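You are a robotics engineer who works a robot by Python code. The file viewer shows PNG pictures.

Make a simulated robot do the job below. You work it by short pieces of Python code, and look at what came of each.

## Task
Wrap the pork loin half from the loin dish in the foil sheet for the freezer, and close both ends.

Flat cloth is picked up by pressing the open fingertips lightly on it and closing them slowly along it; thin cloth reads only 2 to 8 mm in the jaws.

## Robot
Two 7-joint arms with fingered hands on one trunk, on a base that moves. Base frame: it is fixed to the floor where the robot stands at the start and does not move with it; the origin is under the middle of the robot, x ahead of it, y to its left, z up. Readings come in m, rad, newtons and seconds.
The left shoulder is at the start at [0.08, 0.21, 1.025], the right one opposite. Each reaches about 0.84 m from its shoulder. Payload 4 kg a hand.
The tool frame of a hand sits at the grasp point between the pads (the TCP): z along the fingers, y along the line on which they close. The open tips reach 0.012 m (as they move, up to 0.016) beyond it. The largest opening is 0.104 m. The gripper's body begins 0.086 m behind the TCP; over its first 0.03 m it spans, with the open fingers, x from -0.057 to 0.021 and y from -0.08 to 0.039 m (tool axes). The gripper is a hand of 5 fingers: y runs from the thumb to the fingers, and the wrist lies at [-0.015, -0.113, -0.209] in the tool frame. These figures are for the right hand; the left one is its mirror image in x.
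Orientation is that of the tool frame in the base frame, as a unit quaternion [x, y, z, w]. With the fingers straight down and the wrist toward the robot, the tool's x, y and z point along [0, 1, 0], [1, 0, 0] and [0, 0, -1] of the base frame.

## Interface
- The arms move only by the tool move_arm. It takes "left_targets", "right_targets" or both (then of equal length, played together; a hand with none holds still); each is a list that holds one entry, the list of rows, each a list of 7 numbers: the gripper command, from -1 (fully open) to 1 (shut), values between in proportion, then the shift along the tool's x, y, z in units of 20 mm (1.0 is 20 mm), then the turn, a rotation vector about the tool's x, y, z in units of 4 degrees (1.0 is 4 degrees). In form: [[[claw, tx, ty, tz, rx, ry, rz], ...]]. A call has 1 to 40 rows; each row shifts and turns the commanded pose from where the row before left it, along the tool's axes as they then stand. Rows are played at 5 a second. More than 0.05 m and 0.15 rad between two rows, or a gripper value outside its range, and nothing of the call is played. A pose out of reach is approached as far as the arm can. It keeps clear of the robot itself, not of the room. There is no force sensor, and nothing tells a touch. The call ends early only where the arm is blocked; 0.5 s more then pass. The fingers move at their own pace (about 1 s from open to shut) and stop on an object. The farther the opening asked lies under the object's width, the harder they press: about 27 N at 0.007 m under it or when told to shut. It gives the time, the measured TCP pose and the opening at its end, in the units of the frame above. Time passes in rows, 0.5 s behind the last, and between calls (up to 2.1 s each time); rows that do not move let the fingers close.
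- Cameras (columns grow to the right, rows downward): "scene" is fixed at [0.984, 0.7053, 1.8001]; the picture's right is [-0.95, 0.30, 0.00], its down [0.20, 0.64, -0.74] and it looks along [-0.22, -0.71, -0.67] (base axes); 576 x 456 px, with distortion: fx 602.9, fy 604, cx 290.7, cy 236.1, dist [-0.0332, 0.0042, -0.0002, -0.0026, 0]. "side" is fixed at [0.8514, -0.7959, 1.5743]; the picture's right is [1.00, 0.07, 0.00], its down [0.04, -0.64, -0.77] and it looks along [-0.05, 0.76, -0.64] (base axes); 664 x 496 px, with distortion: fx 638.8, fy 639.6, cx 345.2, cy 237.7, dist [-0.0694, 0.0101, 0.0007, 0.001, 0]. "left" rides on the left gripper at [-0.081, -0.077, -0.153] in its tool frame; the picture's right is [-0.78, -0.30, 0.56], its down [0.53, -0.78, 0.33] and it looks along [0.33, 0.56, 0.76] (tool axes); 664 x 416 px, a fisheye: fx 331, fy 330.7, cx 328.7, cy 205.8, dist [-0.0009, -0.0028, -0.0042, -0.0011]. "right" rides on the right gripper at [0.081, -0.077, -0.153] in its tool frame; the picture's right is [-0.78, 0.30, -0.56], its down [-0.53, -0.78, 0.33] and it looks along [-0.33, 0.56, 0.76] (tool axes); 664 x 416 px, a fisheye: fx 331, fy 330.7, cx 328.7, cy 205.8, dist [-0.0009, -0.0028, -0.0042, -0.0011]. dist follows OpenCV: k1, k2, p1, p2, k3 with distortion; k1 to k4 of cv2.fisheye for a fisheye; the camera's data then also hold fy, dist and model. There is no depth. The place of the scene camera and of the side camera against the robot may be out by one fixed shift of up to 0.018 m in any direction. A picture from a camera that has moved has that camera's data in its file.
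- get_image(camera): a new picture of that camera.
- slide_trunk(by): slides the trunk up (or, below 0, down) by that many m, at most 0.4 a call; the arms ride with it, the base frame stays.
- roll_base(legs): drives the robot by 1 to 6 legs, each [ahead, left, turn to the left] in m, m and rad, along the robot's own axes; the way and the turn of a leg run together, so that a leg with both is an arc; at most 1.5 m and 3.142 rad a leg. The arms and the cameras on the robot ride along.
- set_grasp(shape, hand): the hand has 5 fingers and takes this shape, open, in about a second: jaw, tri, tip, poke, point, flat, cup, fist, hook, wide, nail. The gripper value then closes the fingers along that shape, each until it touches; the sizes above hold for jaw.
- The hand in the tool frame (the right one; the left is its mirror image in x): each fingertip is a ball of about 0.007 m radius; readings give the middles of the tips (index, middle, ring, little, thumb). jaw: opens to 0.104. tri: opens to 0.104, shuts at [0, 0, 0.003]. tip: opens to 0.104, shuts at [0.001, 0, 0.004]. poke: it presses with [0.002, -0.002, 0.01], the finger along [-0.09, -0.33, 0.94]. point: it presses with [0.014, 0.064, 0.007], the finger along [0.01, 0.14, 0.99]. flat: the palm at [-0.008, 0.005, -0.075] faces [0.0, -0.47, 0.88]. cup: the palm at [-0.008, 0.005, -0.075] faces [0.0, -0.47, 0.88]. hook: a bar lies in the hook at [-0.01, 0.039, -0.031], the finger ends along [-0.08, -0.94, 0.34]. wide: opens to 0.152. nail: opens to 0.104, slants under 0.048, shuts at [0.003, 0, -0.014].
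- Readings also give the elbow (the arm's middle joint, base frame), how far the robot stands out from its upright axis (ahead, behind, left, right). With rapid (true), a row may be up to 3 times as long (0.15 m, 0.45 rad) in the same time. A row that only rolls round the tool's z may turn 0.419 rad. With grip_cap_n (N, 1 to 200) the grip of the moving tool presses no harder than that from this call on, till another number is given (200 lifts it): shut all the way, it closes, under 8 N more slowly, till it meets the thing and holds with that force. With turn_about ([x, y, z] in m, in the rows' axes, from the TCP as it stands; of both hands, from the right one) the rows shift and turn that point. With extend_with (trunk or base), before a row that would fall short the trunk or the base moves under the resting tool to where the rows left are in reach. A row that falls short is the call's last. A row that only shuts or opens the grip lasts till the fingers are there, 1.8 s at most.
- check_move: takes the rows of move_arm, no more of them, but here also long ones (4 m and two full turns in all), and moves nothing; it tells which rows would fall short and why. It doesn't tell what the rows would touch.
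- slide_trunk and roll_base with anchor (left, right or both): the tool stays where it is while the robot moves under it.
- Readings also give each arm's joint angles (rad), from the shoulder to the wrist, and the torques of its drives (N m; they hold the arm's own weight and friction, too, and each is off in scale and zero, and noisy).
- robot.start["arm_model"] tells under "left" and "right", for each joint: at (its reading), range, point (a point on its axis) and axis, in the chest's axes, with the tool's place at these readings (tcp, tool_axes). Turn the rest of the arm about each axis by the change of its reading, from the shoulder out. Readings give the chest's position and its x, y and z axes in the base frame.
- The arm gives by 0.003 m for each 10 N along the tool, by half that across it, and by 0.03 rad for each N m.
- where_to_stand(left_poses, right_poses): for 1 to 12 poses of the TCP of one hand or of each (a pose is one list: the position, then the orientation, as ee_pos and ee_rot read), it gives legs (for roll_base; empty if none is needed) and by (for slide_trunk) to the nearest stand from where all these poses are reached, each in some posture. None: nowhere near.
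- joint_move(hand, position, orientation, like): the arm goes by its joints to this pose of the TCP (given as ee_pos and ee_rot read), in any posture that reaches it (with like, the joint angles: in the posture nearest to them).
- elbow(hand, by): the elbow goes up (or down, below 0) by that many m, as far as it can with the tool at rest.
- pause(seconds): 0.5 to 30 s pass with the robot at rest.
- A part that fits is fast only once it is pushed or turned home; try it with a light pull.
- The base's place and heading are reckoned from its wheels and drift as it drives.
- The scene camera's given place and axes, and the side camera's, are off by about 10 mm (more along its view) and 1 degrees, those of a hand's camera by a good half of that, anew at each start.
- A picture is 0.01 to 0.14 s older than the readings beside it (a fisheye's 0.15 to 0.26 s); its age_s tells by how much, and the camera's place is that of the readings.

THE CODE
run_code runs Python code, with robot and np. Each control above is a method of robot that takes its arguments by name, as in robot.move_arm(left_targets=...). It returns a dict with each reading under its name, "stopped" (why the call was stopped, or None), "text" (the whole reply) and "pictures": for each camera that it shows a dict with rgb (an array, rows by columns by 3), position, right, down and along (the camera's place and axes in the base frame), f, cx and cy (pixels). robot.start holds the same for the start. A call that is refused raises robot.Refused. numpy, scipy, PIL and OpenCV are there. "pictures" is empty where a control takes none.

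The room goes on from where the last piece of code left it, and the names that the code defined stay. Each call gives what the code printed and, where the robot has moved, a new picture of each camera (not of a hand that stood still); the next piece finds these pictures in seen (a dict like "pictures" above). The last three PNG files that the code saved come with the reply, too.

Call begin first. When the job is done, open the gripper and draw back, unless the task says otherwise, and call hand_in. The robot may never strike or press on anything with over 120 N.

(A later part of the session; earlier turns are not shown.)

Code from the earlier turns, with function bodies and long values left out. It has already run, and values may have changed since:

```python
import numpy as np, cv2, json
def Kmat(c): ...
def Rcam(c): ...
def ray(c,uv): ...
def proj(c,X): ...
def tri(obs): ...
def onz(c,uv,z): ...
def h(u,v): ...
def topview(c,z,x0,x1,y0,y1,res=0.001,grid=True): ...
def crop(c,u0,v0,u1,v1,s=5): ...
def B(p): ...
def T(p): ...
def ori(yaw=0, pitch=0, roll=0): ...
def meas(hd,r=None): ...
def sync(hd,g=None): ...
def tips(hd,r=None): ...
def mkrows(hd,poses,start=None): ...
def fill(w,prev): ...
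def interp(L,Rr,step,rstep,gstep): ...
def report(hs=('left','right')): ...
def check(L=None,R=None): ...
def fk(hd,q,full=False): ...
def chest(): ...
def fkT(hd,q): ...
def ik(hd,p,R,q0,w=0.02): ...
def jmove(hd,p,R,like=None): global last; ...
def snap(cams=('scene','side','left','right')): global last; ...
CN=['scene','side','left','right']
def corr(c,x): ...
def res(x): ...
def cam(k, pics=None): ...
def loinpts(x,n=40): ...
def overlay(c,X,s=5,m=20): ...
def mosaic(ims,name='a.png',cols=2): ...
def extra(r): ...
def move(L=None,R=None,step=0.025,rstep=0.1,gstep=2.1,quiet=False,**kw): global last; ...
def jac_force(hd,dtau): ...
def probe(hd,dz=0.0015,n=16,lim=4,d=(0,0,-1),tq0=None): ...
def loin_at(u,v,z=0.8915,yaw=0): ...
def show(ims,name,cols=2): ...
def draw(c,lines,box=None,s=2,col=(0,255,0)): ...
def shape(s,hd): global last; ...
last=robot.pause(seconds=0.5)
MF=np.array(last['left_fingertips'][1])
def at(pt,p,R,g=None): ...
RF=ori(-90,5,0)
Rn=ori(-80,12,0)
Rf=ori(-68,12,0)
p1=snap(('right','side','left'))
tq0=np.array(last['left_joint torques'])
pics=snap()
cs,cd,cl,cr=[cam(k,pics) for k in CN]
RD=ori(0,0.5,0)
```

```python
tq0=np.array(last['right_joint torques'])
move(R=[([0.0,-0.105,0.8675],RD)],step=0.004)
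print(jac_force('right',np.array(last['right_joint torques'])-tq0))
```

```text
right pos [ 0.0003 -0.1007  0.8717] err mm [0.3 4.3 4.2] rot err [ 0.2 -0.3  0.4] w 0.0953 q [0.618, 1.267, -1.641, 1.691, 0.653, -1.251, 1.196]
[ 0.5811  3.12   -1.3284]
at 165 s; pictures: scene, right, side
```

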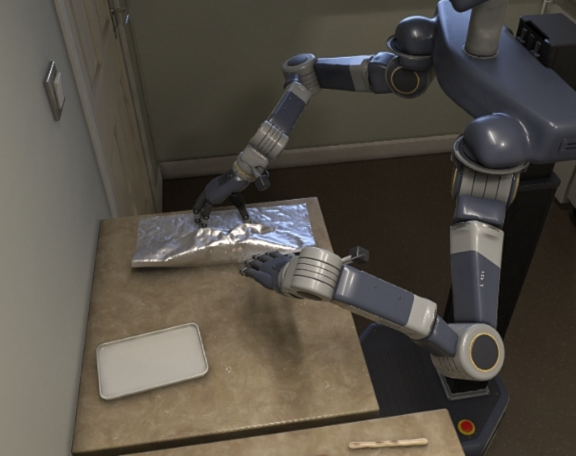

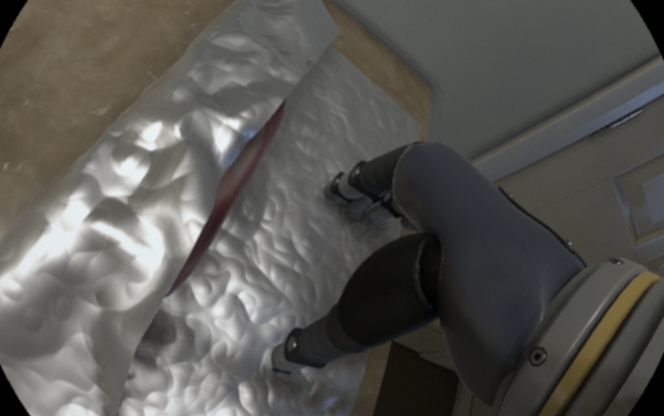

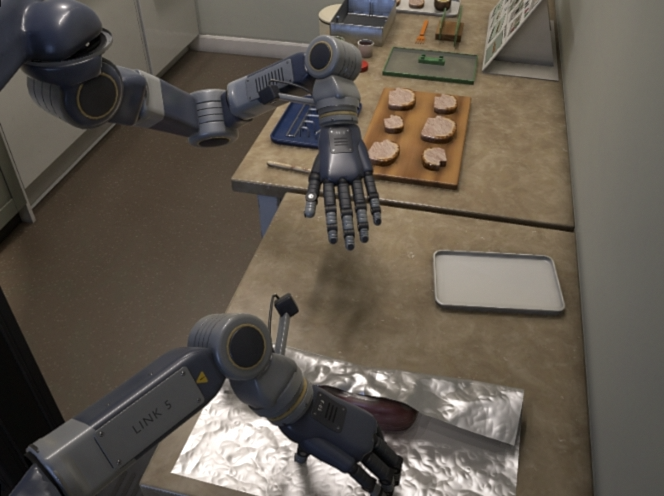

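```python
move(R=[([0.0,-0.146,0.8675],RD)],step=0.004)
move(R=[([0.0,-0.143,0.88],RD),([0.0,-0.16,0.96],RD),([-0.06,-0.30,0.99],ori(50,5))],step=0.015)
shape('flat','right'); last=robot.pause(seconds=1.0); print(last['right_fingertips'])
pics=snap()
show([crop(pics['right'],0,0,400,300,2),crop(pics['side'],150,320,540,496,2.2),crop(pics['scene'],110,180,340,280,3.6),crop(pics['left'],230,0,570,200,2.5)],'i1.png')
print('ok')
```

```text
right pos [-0.     -0.1417  0.8704] err mm [-0.   4.3  2.9] rot err [0.2 0.  0.3] w 0.092 q [0.75, 1.265, -1.658, 1.719, 0.679, -1.19, 1.112]
right pos [-0.0581 -0.3005  0.9903] err mm [ 1.9 -0.5  0.3] rot err [0.4 0.1 0.4] w 0.094 q [1.312, 1.337, -1.278, 1.613, 1.782, -1.269, -0.646]
flat [[0.0116, 0.0942, -0.0226], [-0.0099, 0.104, -0.0172], [-0.0315, 0.0946, -0.0221], [-0.0532, 0.0701, -0.0292], [0.0473, 0.053, -0.045]] []
[[0.0109, 0.0932, -0.0221], [-0.0109, 0.1058, -0.0187], [-0.0319, 0.0973, -0.0244], [-0.054, 0.0727, -0.0327], [0.0411, 0.0557, -0.0469]]
ok
at 174 s; pictures: scene, right, side, i1.png
```

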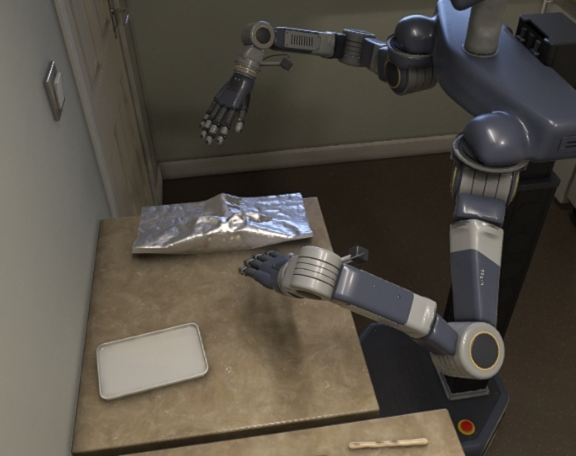

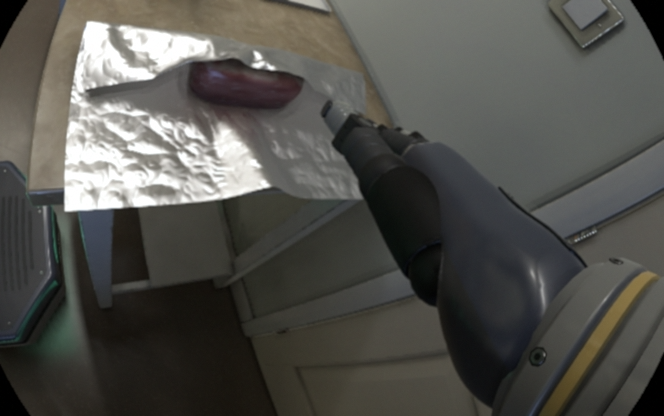

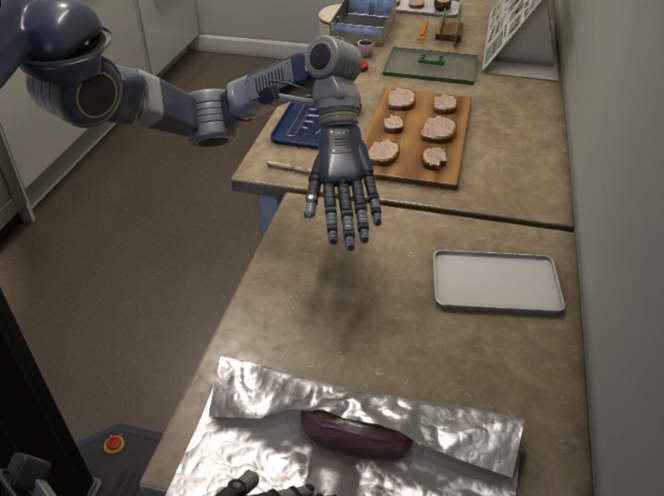

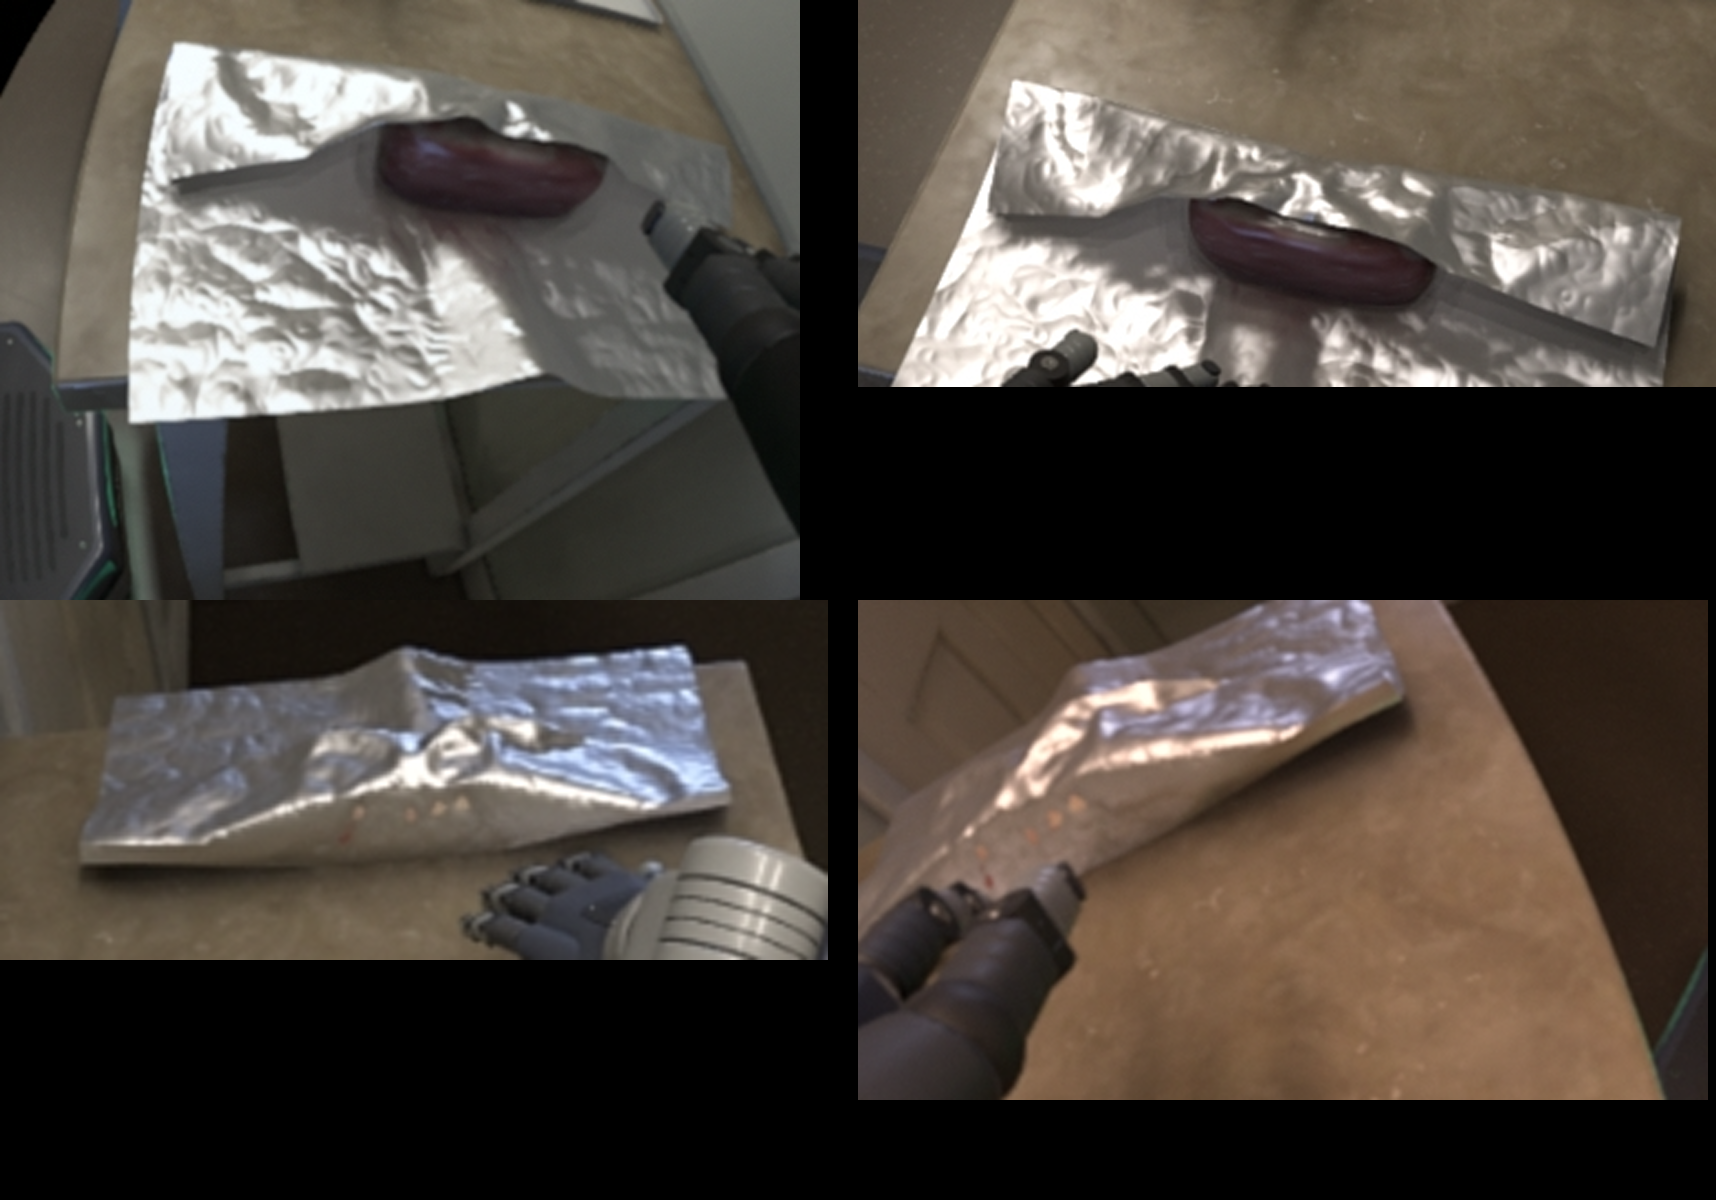

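```python
cs,cd,cl,cr=[cam(k,pics) for k in CN]
print('NR',tri([(cs,(300.5,192.5)),(cr,(65,211))]),'ridge',tri([(cs,(223,193)),(cr,(272,188))]),'FR',onz(cs,(142,207),0.862))
show([overlay(c,loin_at(0.0,-0.049,0.887),5,20) for c in (cd,cr)],'l5.png')
MR=np.array([-0.0109,0.1058,-0.0187]); RFr=ori(90,5,0); sync('right')
check(R=[at(MR,[0.0,-0.25,0.93],RFr),at(MR,[0.0,-0.23,0.85],RFr),at(MR,[0.0,-0.1,0.875],RFr),at(MR,[0.0,0.0,0.92],RFr)])
move(R=[at(MR,[0.0,-0.25,0.93],RFr),at(MR,[0.0,-0.235,0.85],RFr)],step=0.02)
print(tips('right'),T(last['right_elbow']))
```

```text
NR (array([-0.2002, -0.1972,  0.8606]), [0.0018, 0.0018]) ridge (array([-0.0058, -0.199 ,  0.8843]), [0.0031, 0.0031]) FR [ 0.192  -0.2019  0.862 ]
every row is in reach
right fingertips at the last pose, as now bent (base frame): [[0.815, -0.282, 0.92], [0.839, -0.273, 0.919], [0.858, -0.284, 0.923], [0.876, -0.313, 0.93], [0.779, -0.316, 0.942]]
right pos [-0.0115 -0.3372  0.8226] err mm [-0.6  1.6  0.4] rot err [-0.3  0.1 -0.2] w 0.0002 q [0.862, 1.197, -1.344, 0.7, 1.874, -1.574, -1.794]
[[-0.022  -0.2461  0.8523]
 [-0.0001 -0.2333  0.8499]
 [ 0.0209 -0.2424  0.8548]
 [ 0.0438 -0.2676  0.8607]
 [-0.0501 -0.2853  0.8743]] [-0.2974 -0.435   1.0599]
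at 178 s; pictures: scene, right, side, l5.png
```

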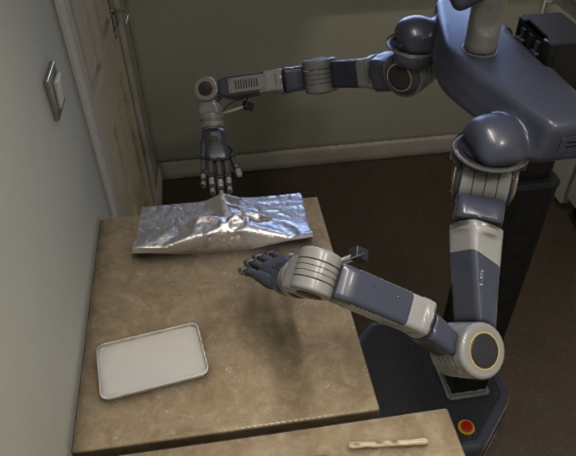

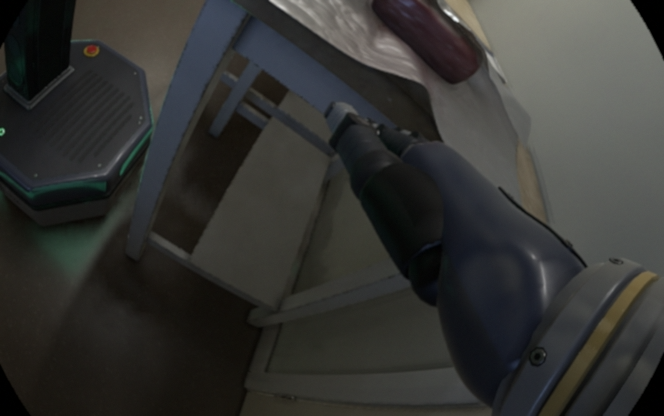

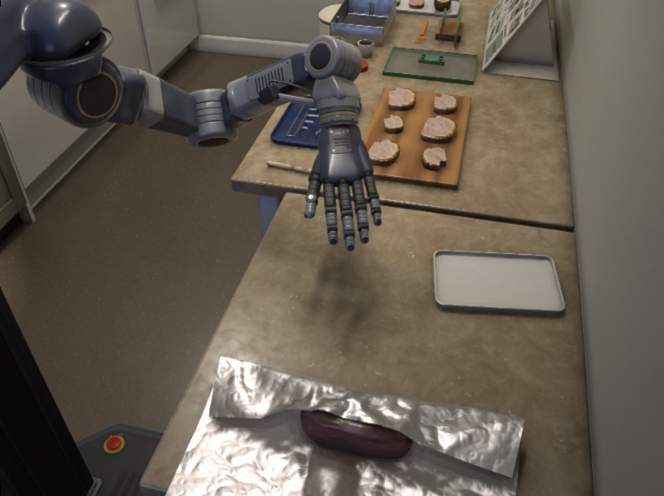

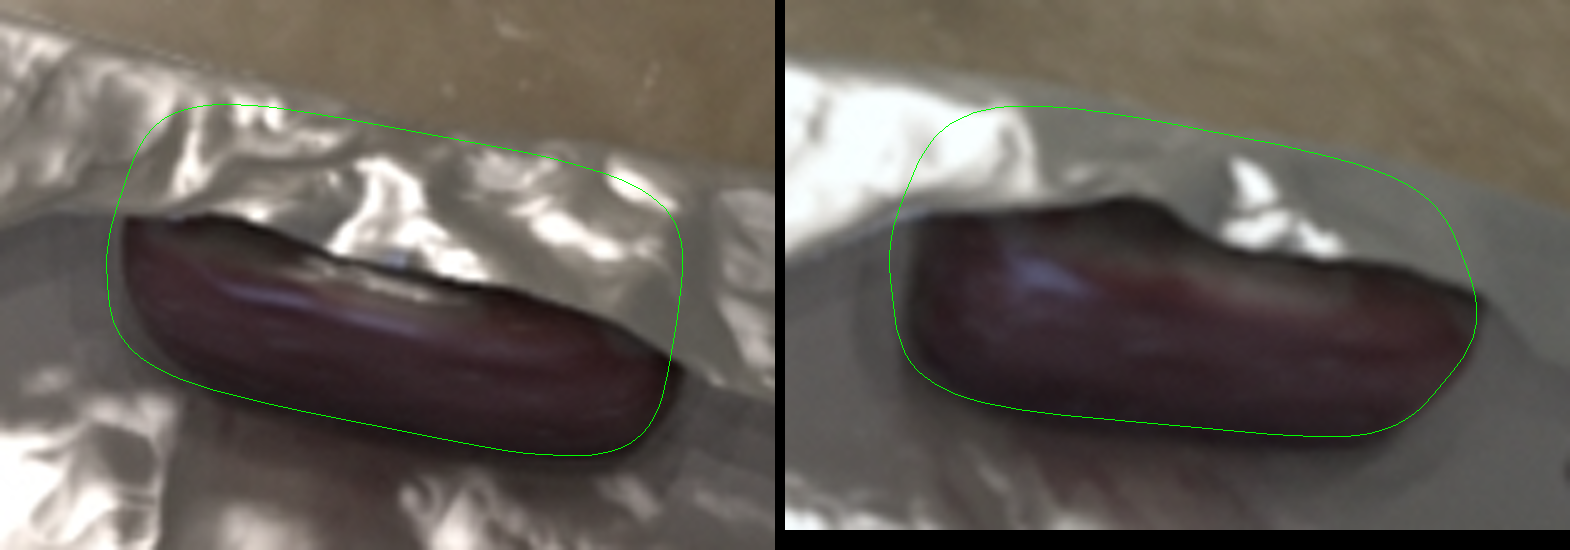

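```python
move(R=[at(MR,[0.0,-0.192,0.848],RFr),at(MR,[0.0,-0.190,0.877],RFr),at(MR,[0.0,-0.15,0.878],RFr)],step=0.006)
p1=snap(('scene','right','left'))
move(R=[at(MR,[0.0,-0.11,0.878],RFr),at(MR,[0.0,-0.099,0.882],RFr),at(MR,[0.0,-0.098,0.90],RFr)],step=0.005)
pics=snap()
show([crop(p1['scene'],110,160,340,280,3.6),crop(p1['left'],230,0,570,200,2.5),crop(pics['scene'],110,160,340,280,3.6),crop(pics['left'],230,0,570,200,2.5)],'i2.png')
print('ok')
```

```text
right pos [-0.0112 -0.2527  0.8485] err mm [-0.3  1.  -1.7] rot err [-0.3  0.  -0.2] w 0.0002 q [0.853, 1.171, -1.337, 0.991, 1.84, -1.475, -1.517]
right pos [-0.0119 -0.1985  0.8712] err mm [-1.   3.2 -1. ] rot err [-0.3  0.  -0.2] w 0.0002 q [0.808, 1.203, -1.358, 1.117, 1.855, -1.407, -1.354]
ok
at 186 s; pictures: scene, right, side, i2.png
```

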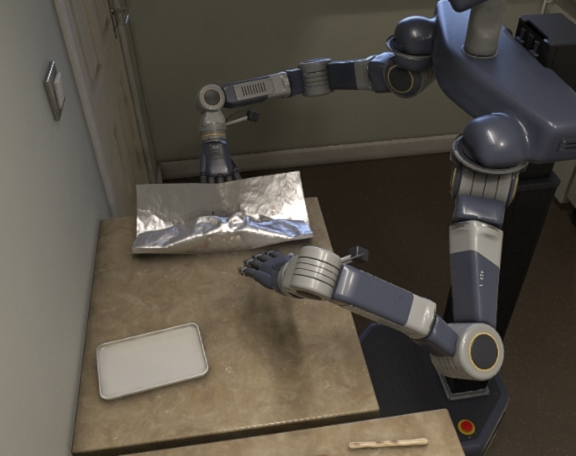

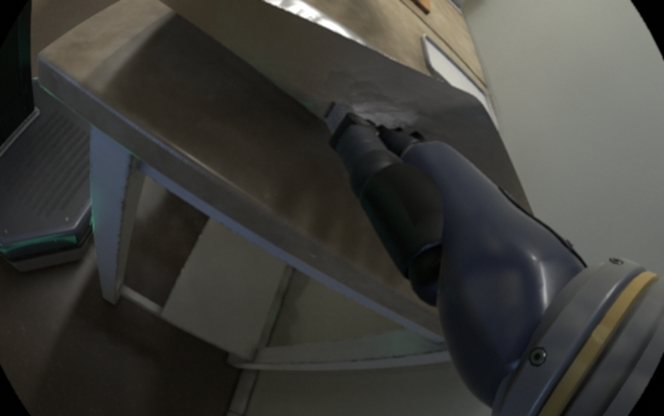

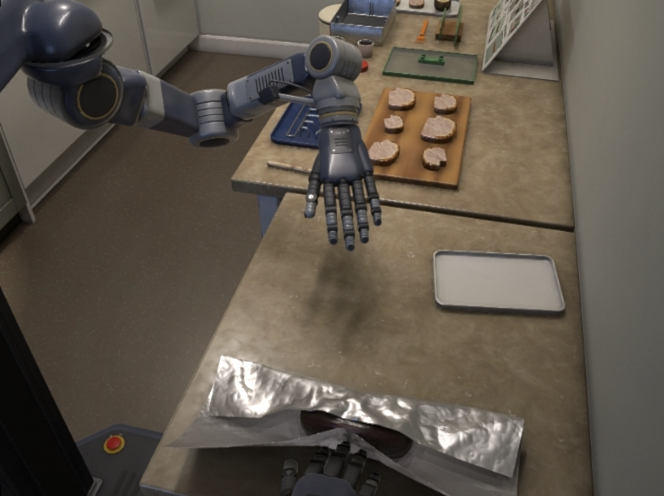

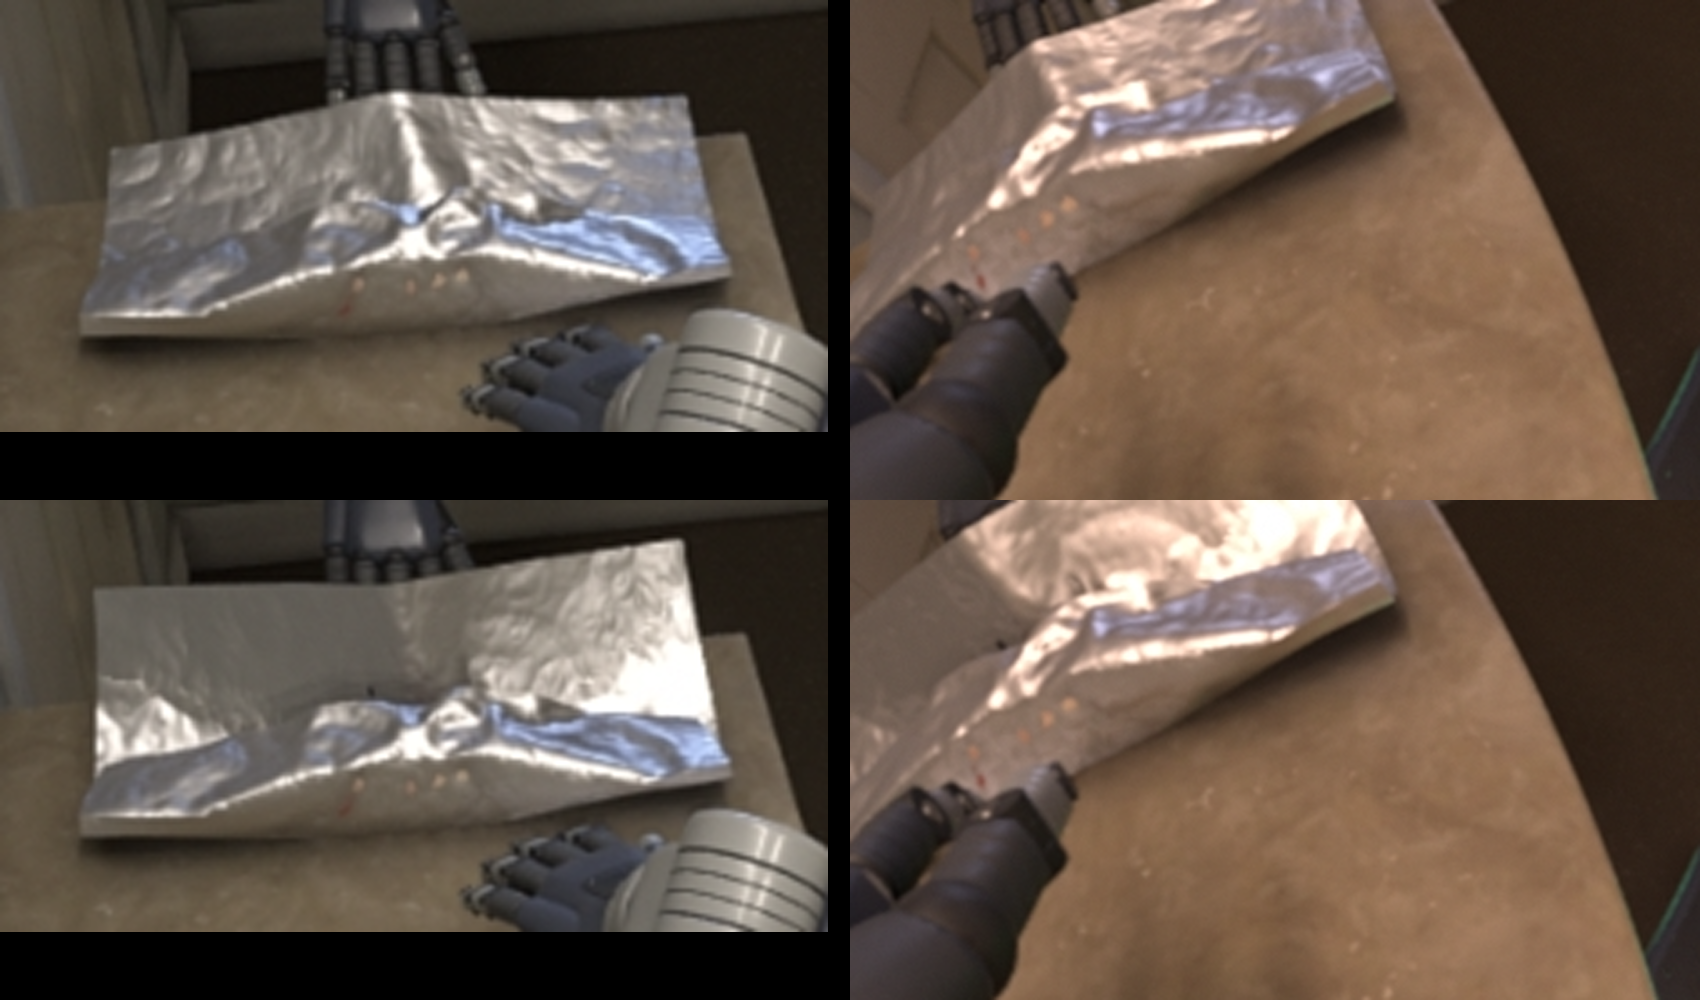

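```python
tq0=np.array(last['right_joint torques'])
move(R=[at(MR,[0.0,-0.094,0.917],RFr),at(MR,[0.0,-0.083,0.927],RFr),at(MR,[0.0,-0.065,0.931],RFr),at(MR,[0.0,-0.045,0.931],RFr)],step=0.004)
print(tips('right')[1],jac_force('right',np.array(last['right_joint torques'])-tq0))
pics=snap()
show([crop(pics['scene'],110,160,340,280,3.6),crop(pics['left'],230,0,570,200,2.5),crop(pics['side'],150,320,540,496,2.2),crop(pics['right'],60,0,500,260,2)],'i3.png')
print('ok')
```

```text
right pos [-0.011  -0.1464  0.9026] err mm [-0.1  2.4 -0.6] rot err [-0.3  0.1 -0.2] w 0.0002 q [0.731, 1.241, -1.335, 1.199, 1.848, -1.367, -1.194]
[ 0.0004 -0.0425  0.9299] [-1.3467 -1.0653  0.8911]
ok
at 190 s; pictures: scene, right, side, i3.png
```

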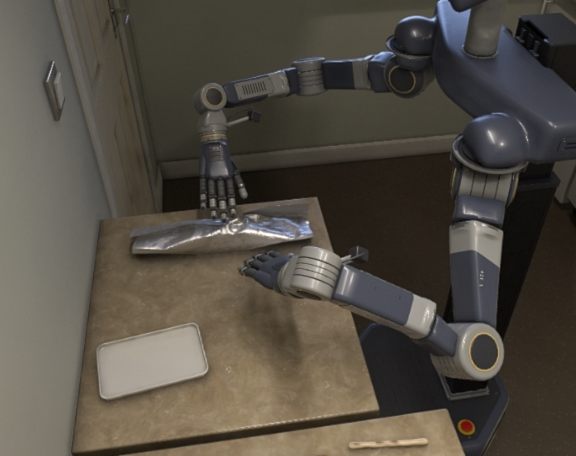

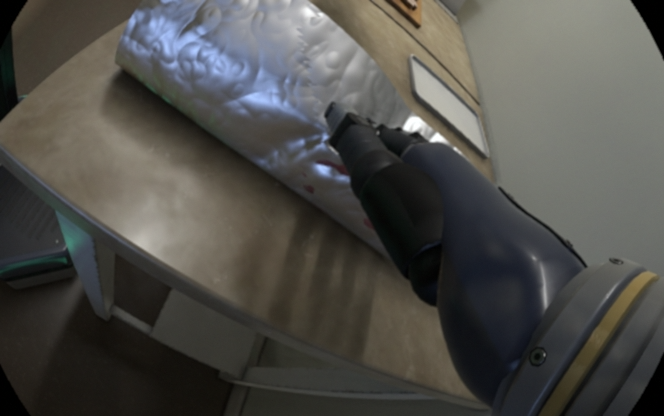

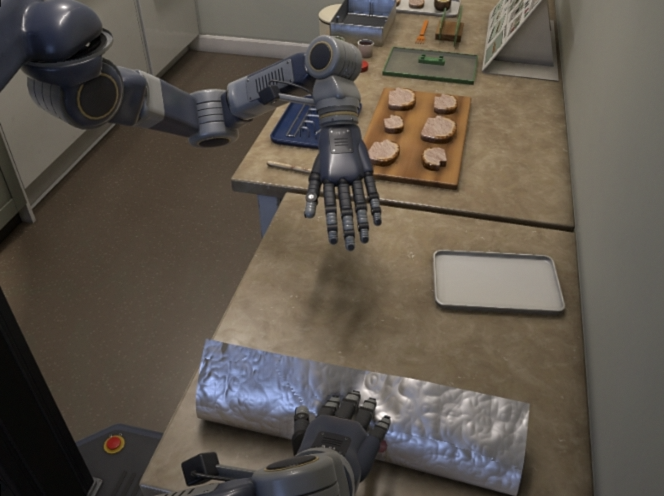

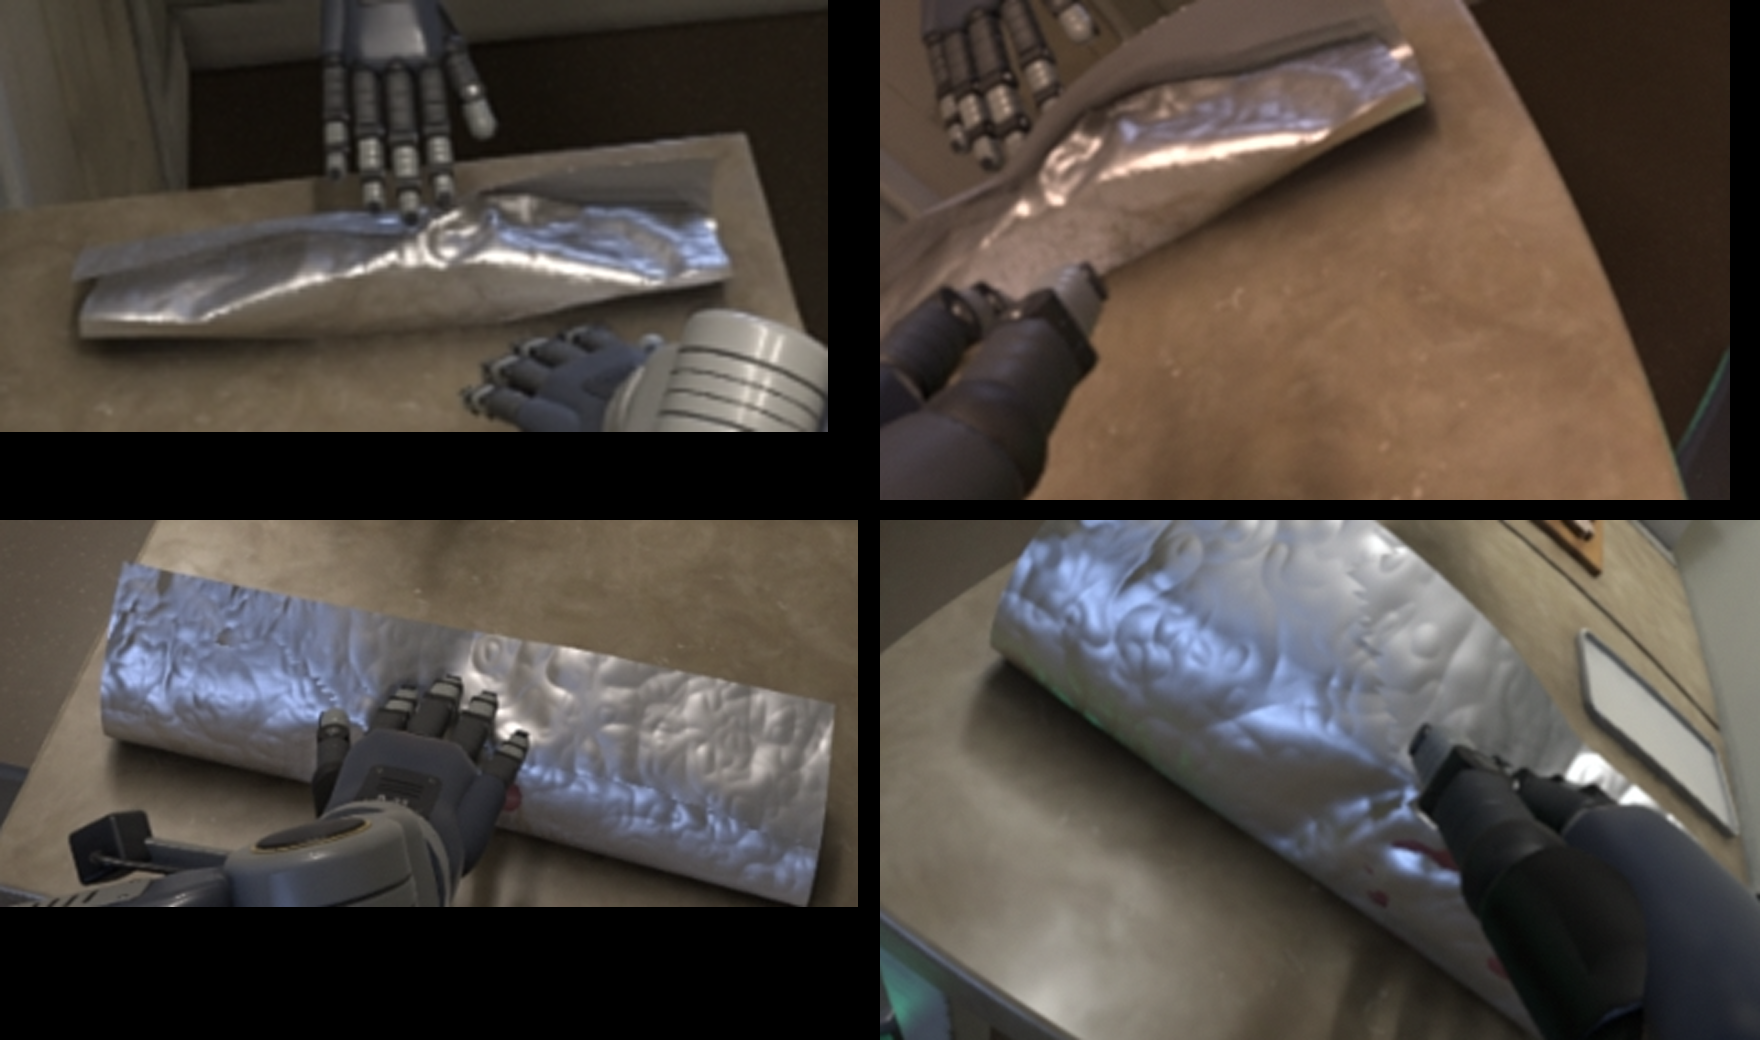

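```python
move(R=[at(MR,[0.0,-0.03,0.929],RFr),at(MR,[0.0,-0.016,0.924],RFr),at(MR,[0.0,-0.006,0.919],RFr)],step=0.004)
print(tips('right')[1],jac_force('right',np.array(last['right_joint torques'])-tq0))
p1=snap(('scene','left'))
move(R=[at(MR,[0.0,-0.01,0.95],RFr),at(MR,[-0.02,-0.08,0.99],RFr),at(MR,[-0.10,-0.14,0.99],ori(60,5))],step=0.015)
pics=snap()
show([crop(p1['scene'],110,160,340,280,3.6),crop(p1['left'],230,0,570,200,2.5),crop(pics['scene'],110,160,340,280,3.6),crop(pics['left'],230,0,570,200,2.5),crop(pics['side'],150,320,540,496,2.2),crop(pics['right'],60,0,500,260,2)],'i4.png')
print('ok')
```

```text
right pos [-0.0111 -0.1073  0.8902] err mm [-0.2  2.5 -1. ] rot err [-0.3  0.  -0.2] w 0.0002 q [0.658, 1.216, -1.358, 1.204, 1.817, -1.293, -1.143]
[ 0.0003 -0.0034  0.9175] [ 0.1684  0.8513 -1.6964]
right pos [-0.1615 -0.2194  0.9614] err mm [-0.2  5.  -0.8] rot err [-0.1  0.1 -0.3] w 0.0002 q [1.485, 1.213, -1.391, 2.051, 1.695, -1.253, -0.546]
ok
at 198 s; pictures: scene, right, side, i4.png
```

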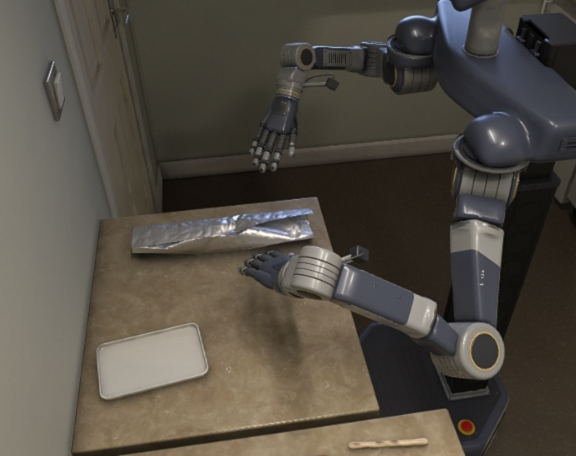

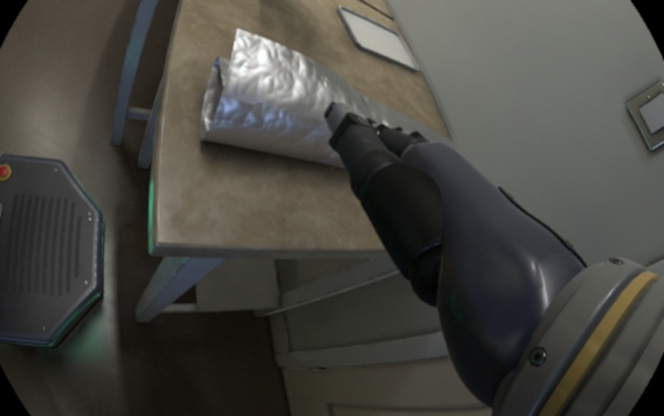

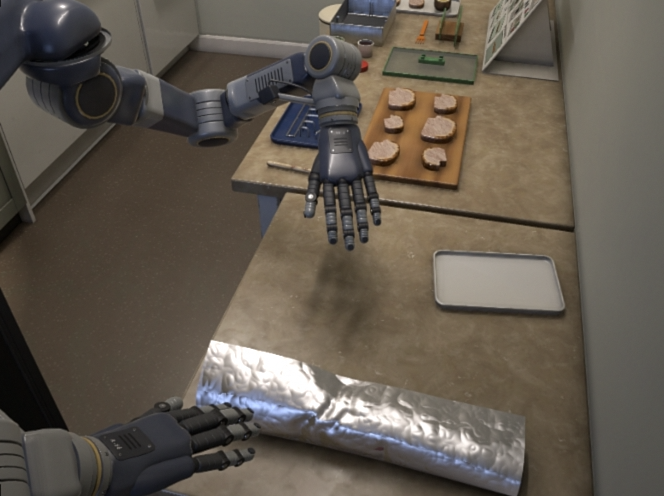

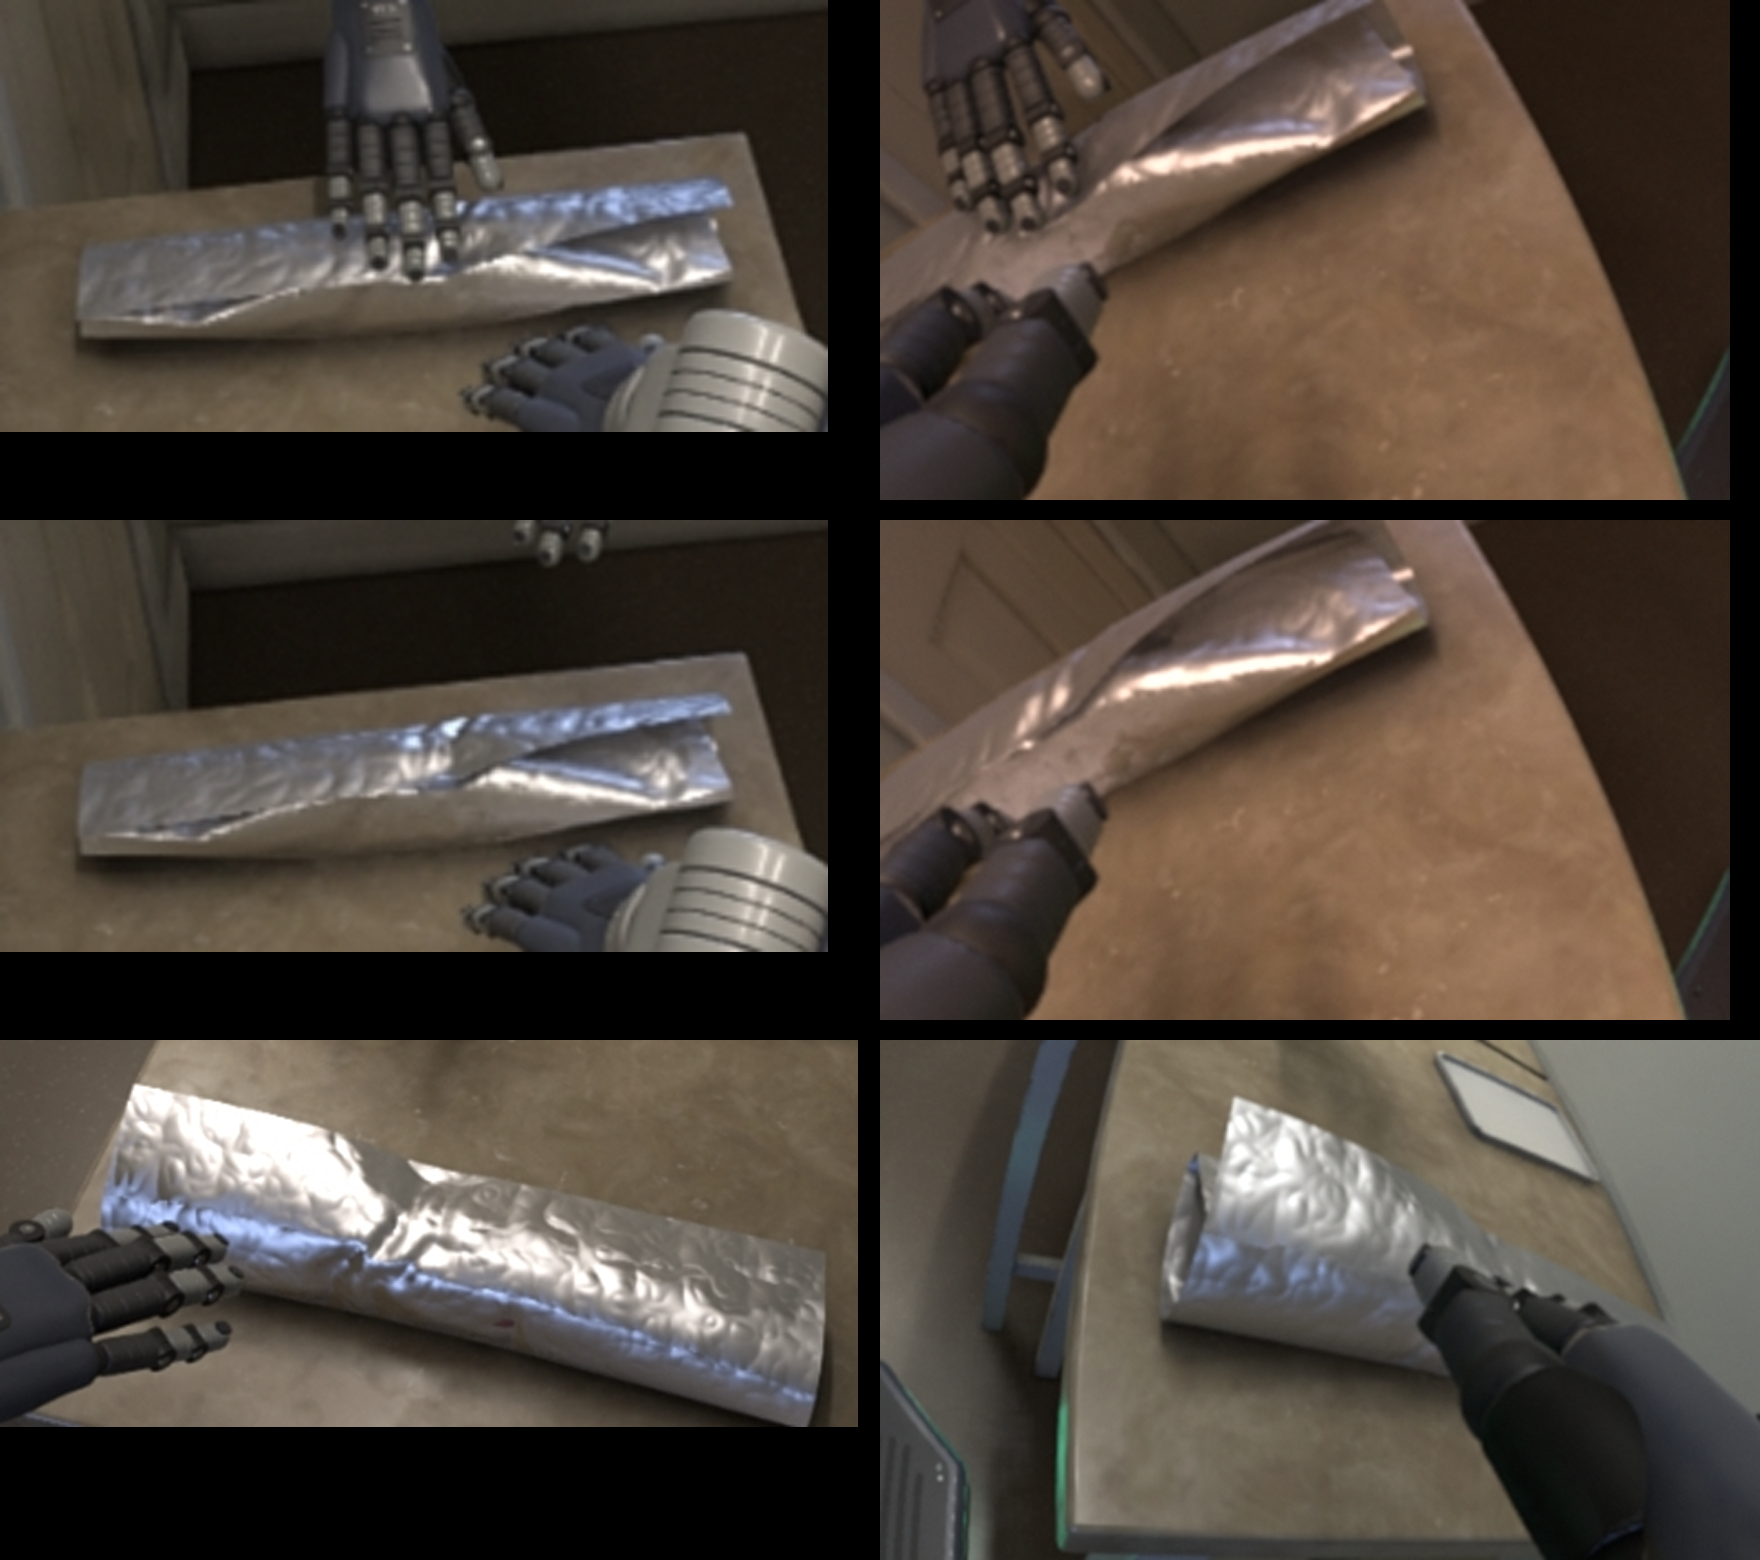

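```python
Rn=ori(85,14,0)
move(R=[at(MR,[-0.145,-0.09,0.99],Rn),at(MR,[-0.145,-0.075,0.965],Rn)],step=0.02)
tq0=np.array(last['right_joint torques'])
move(R=[at(MR,[-0.145,-0.04,0.935],Rn),at(MR,[-0.145,-0.015,0.905],Rn),at(MR,[-0.145,-0.005,0.885],Rn)],step=0.006)
print(tips('right'),jac_force('right',np.array(last['right_joint torques'])-tq0))
p1=snap(('scene','left'))
move(R=[at(MR,[-0.145,-0.015,0.95],Rn),at(MR,[-0.10,-0.10,0.99],ori(70,10))],step=0.015)
pics=snap()
show([crop(p1['scene'],110,160,340,280,3.6),crop(p1['left'],230,0,570,200,2.5),crop(pics['scene'],110,160,340,280,3.6),crop(pics['left'],230,0,570,200,2.5),crop(pics['side'],150,320,540,496,2.2),crop(pics['right'],60,0,500,260,2)],'i5.png')
print('ok')
```

```text
right pos [-0.1644 -0.1687  0.9208] err mm [-0.   3.1 -0.5] rot err [-0.4  0.2 -0. ] w 0.0002 q [1.335, 1.054, -1.463, 1.857, 1.85, -1.335, -1.047]
right pos [-0.1639 -0.0992  0.8414] err mm [0.5 2.6 0.1] rot err [-0.4  0.  -0. ] w 0.0002 q [1.241, 0.869, -1.663, 1.813, 1.604, -1.136, -1.044]
[[-0.168  -0.0116  0.8841]
 [-0.1444 -0.0022  0.8845]
 [-0.1243 -0.0136  0.8881]
 [-0.1041 -0.0398  0.8905]
 [-0.1988 -0.0529  0.9004]] [ 1.4983 -1.523  -1.1913]
right pos [-0.1455 -0.1883  0.9535] err mm [-0.7  2.9  0.3] rot err [-0.  -0.  -0.4] w 0.0002 q [1.372, 1.127, -1.386, 1.946, 1.751, -1.265, -0.738]
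ok
at 207 s; pictures: scene, right, side, i5.png
```

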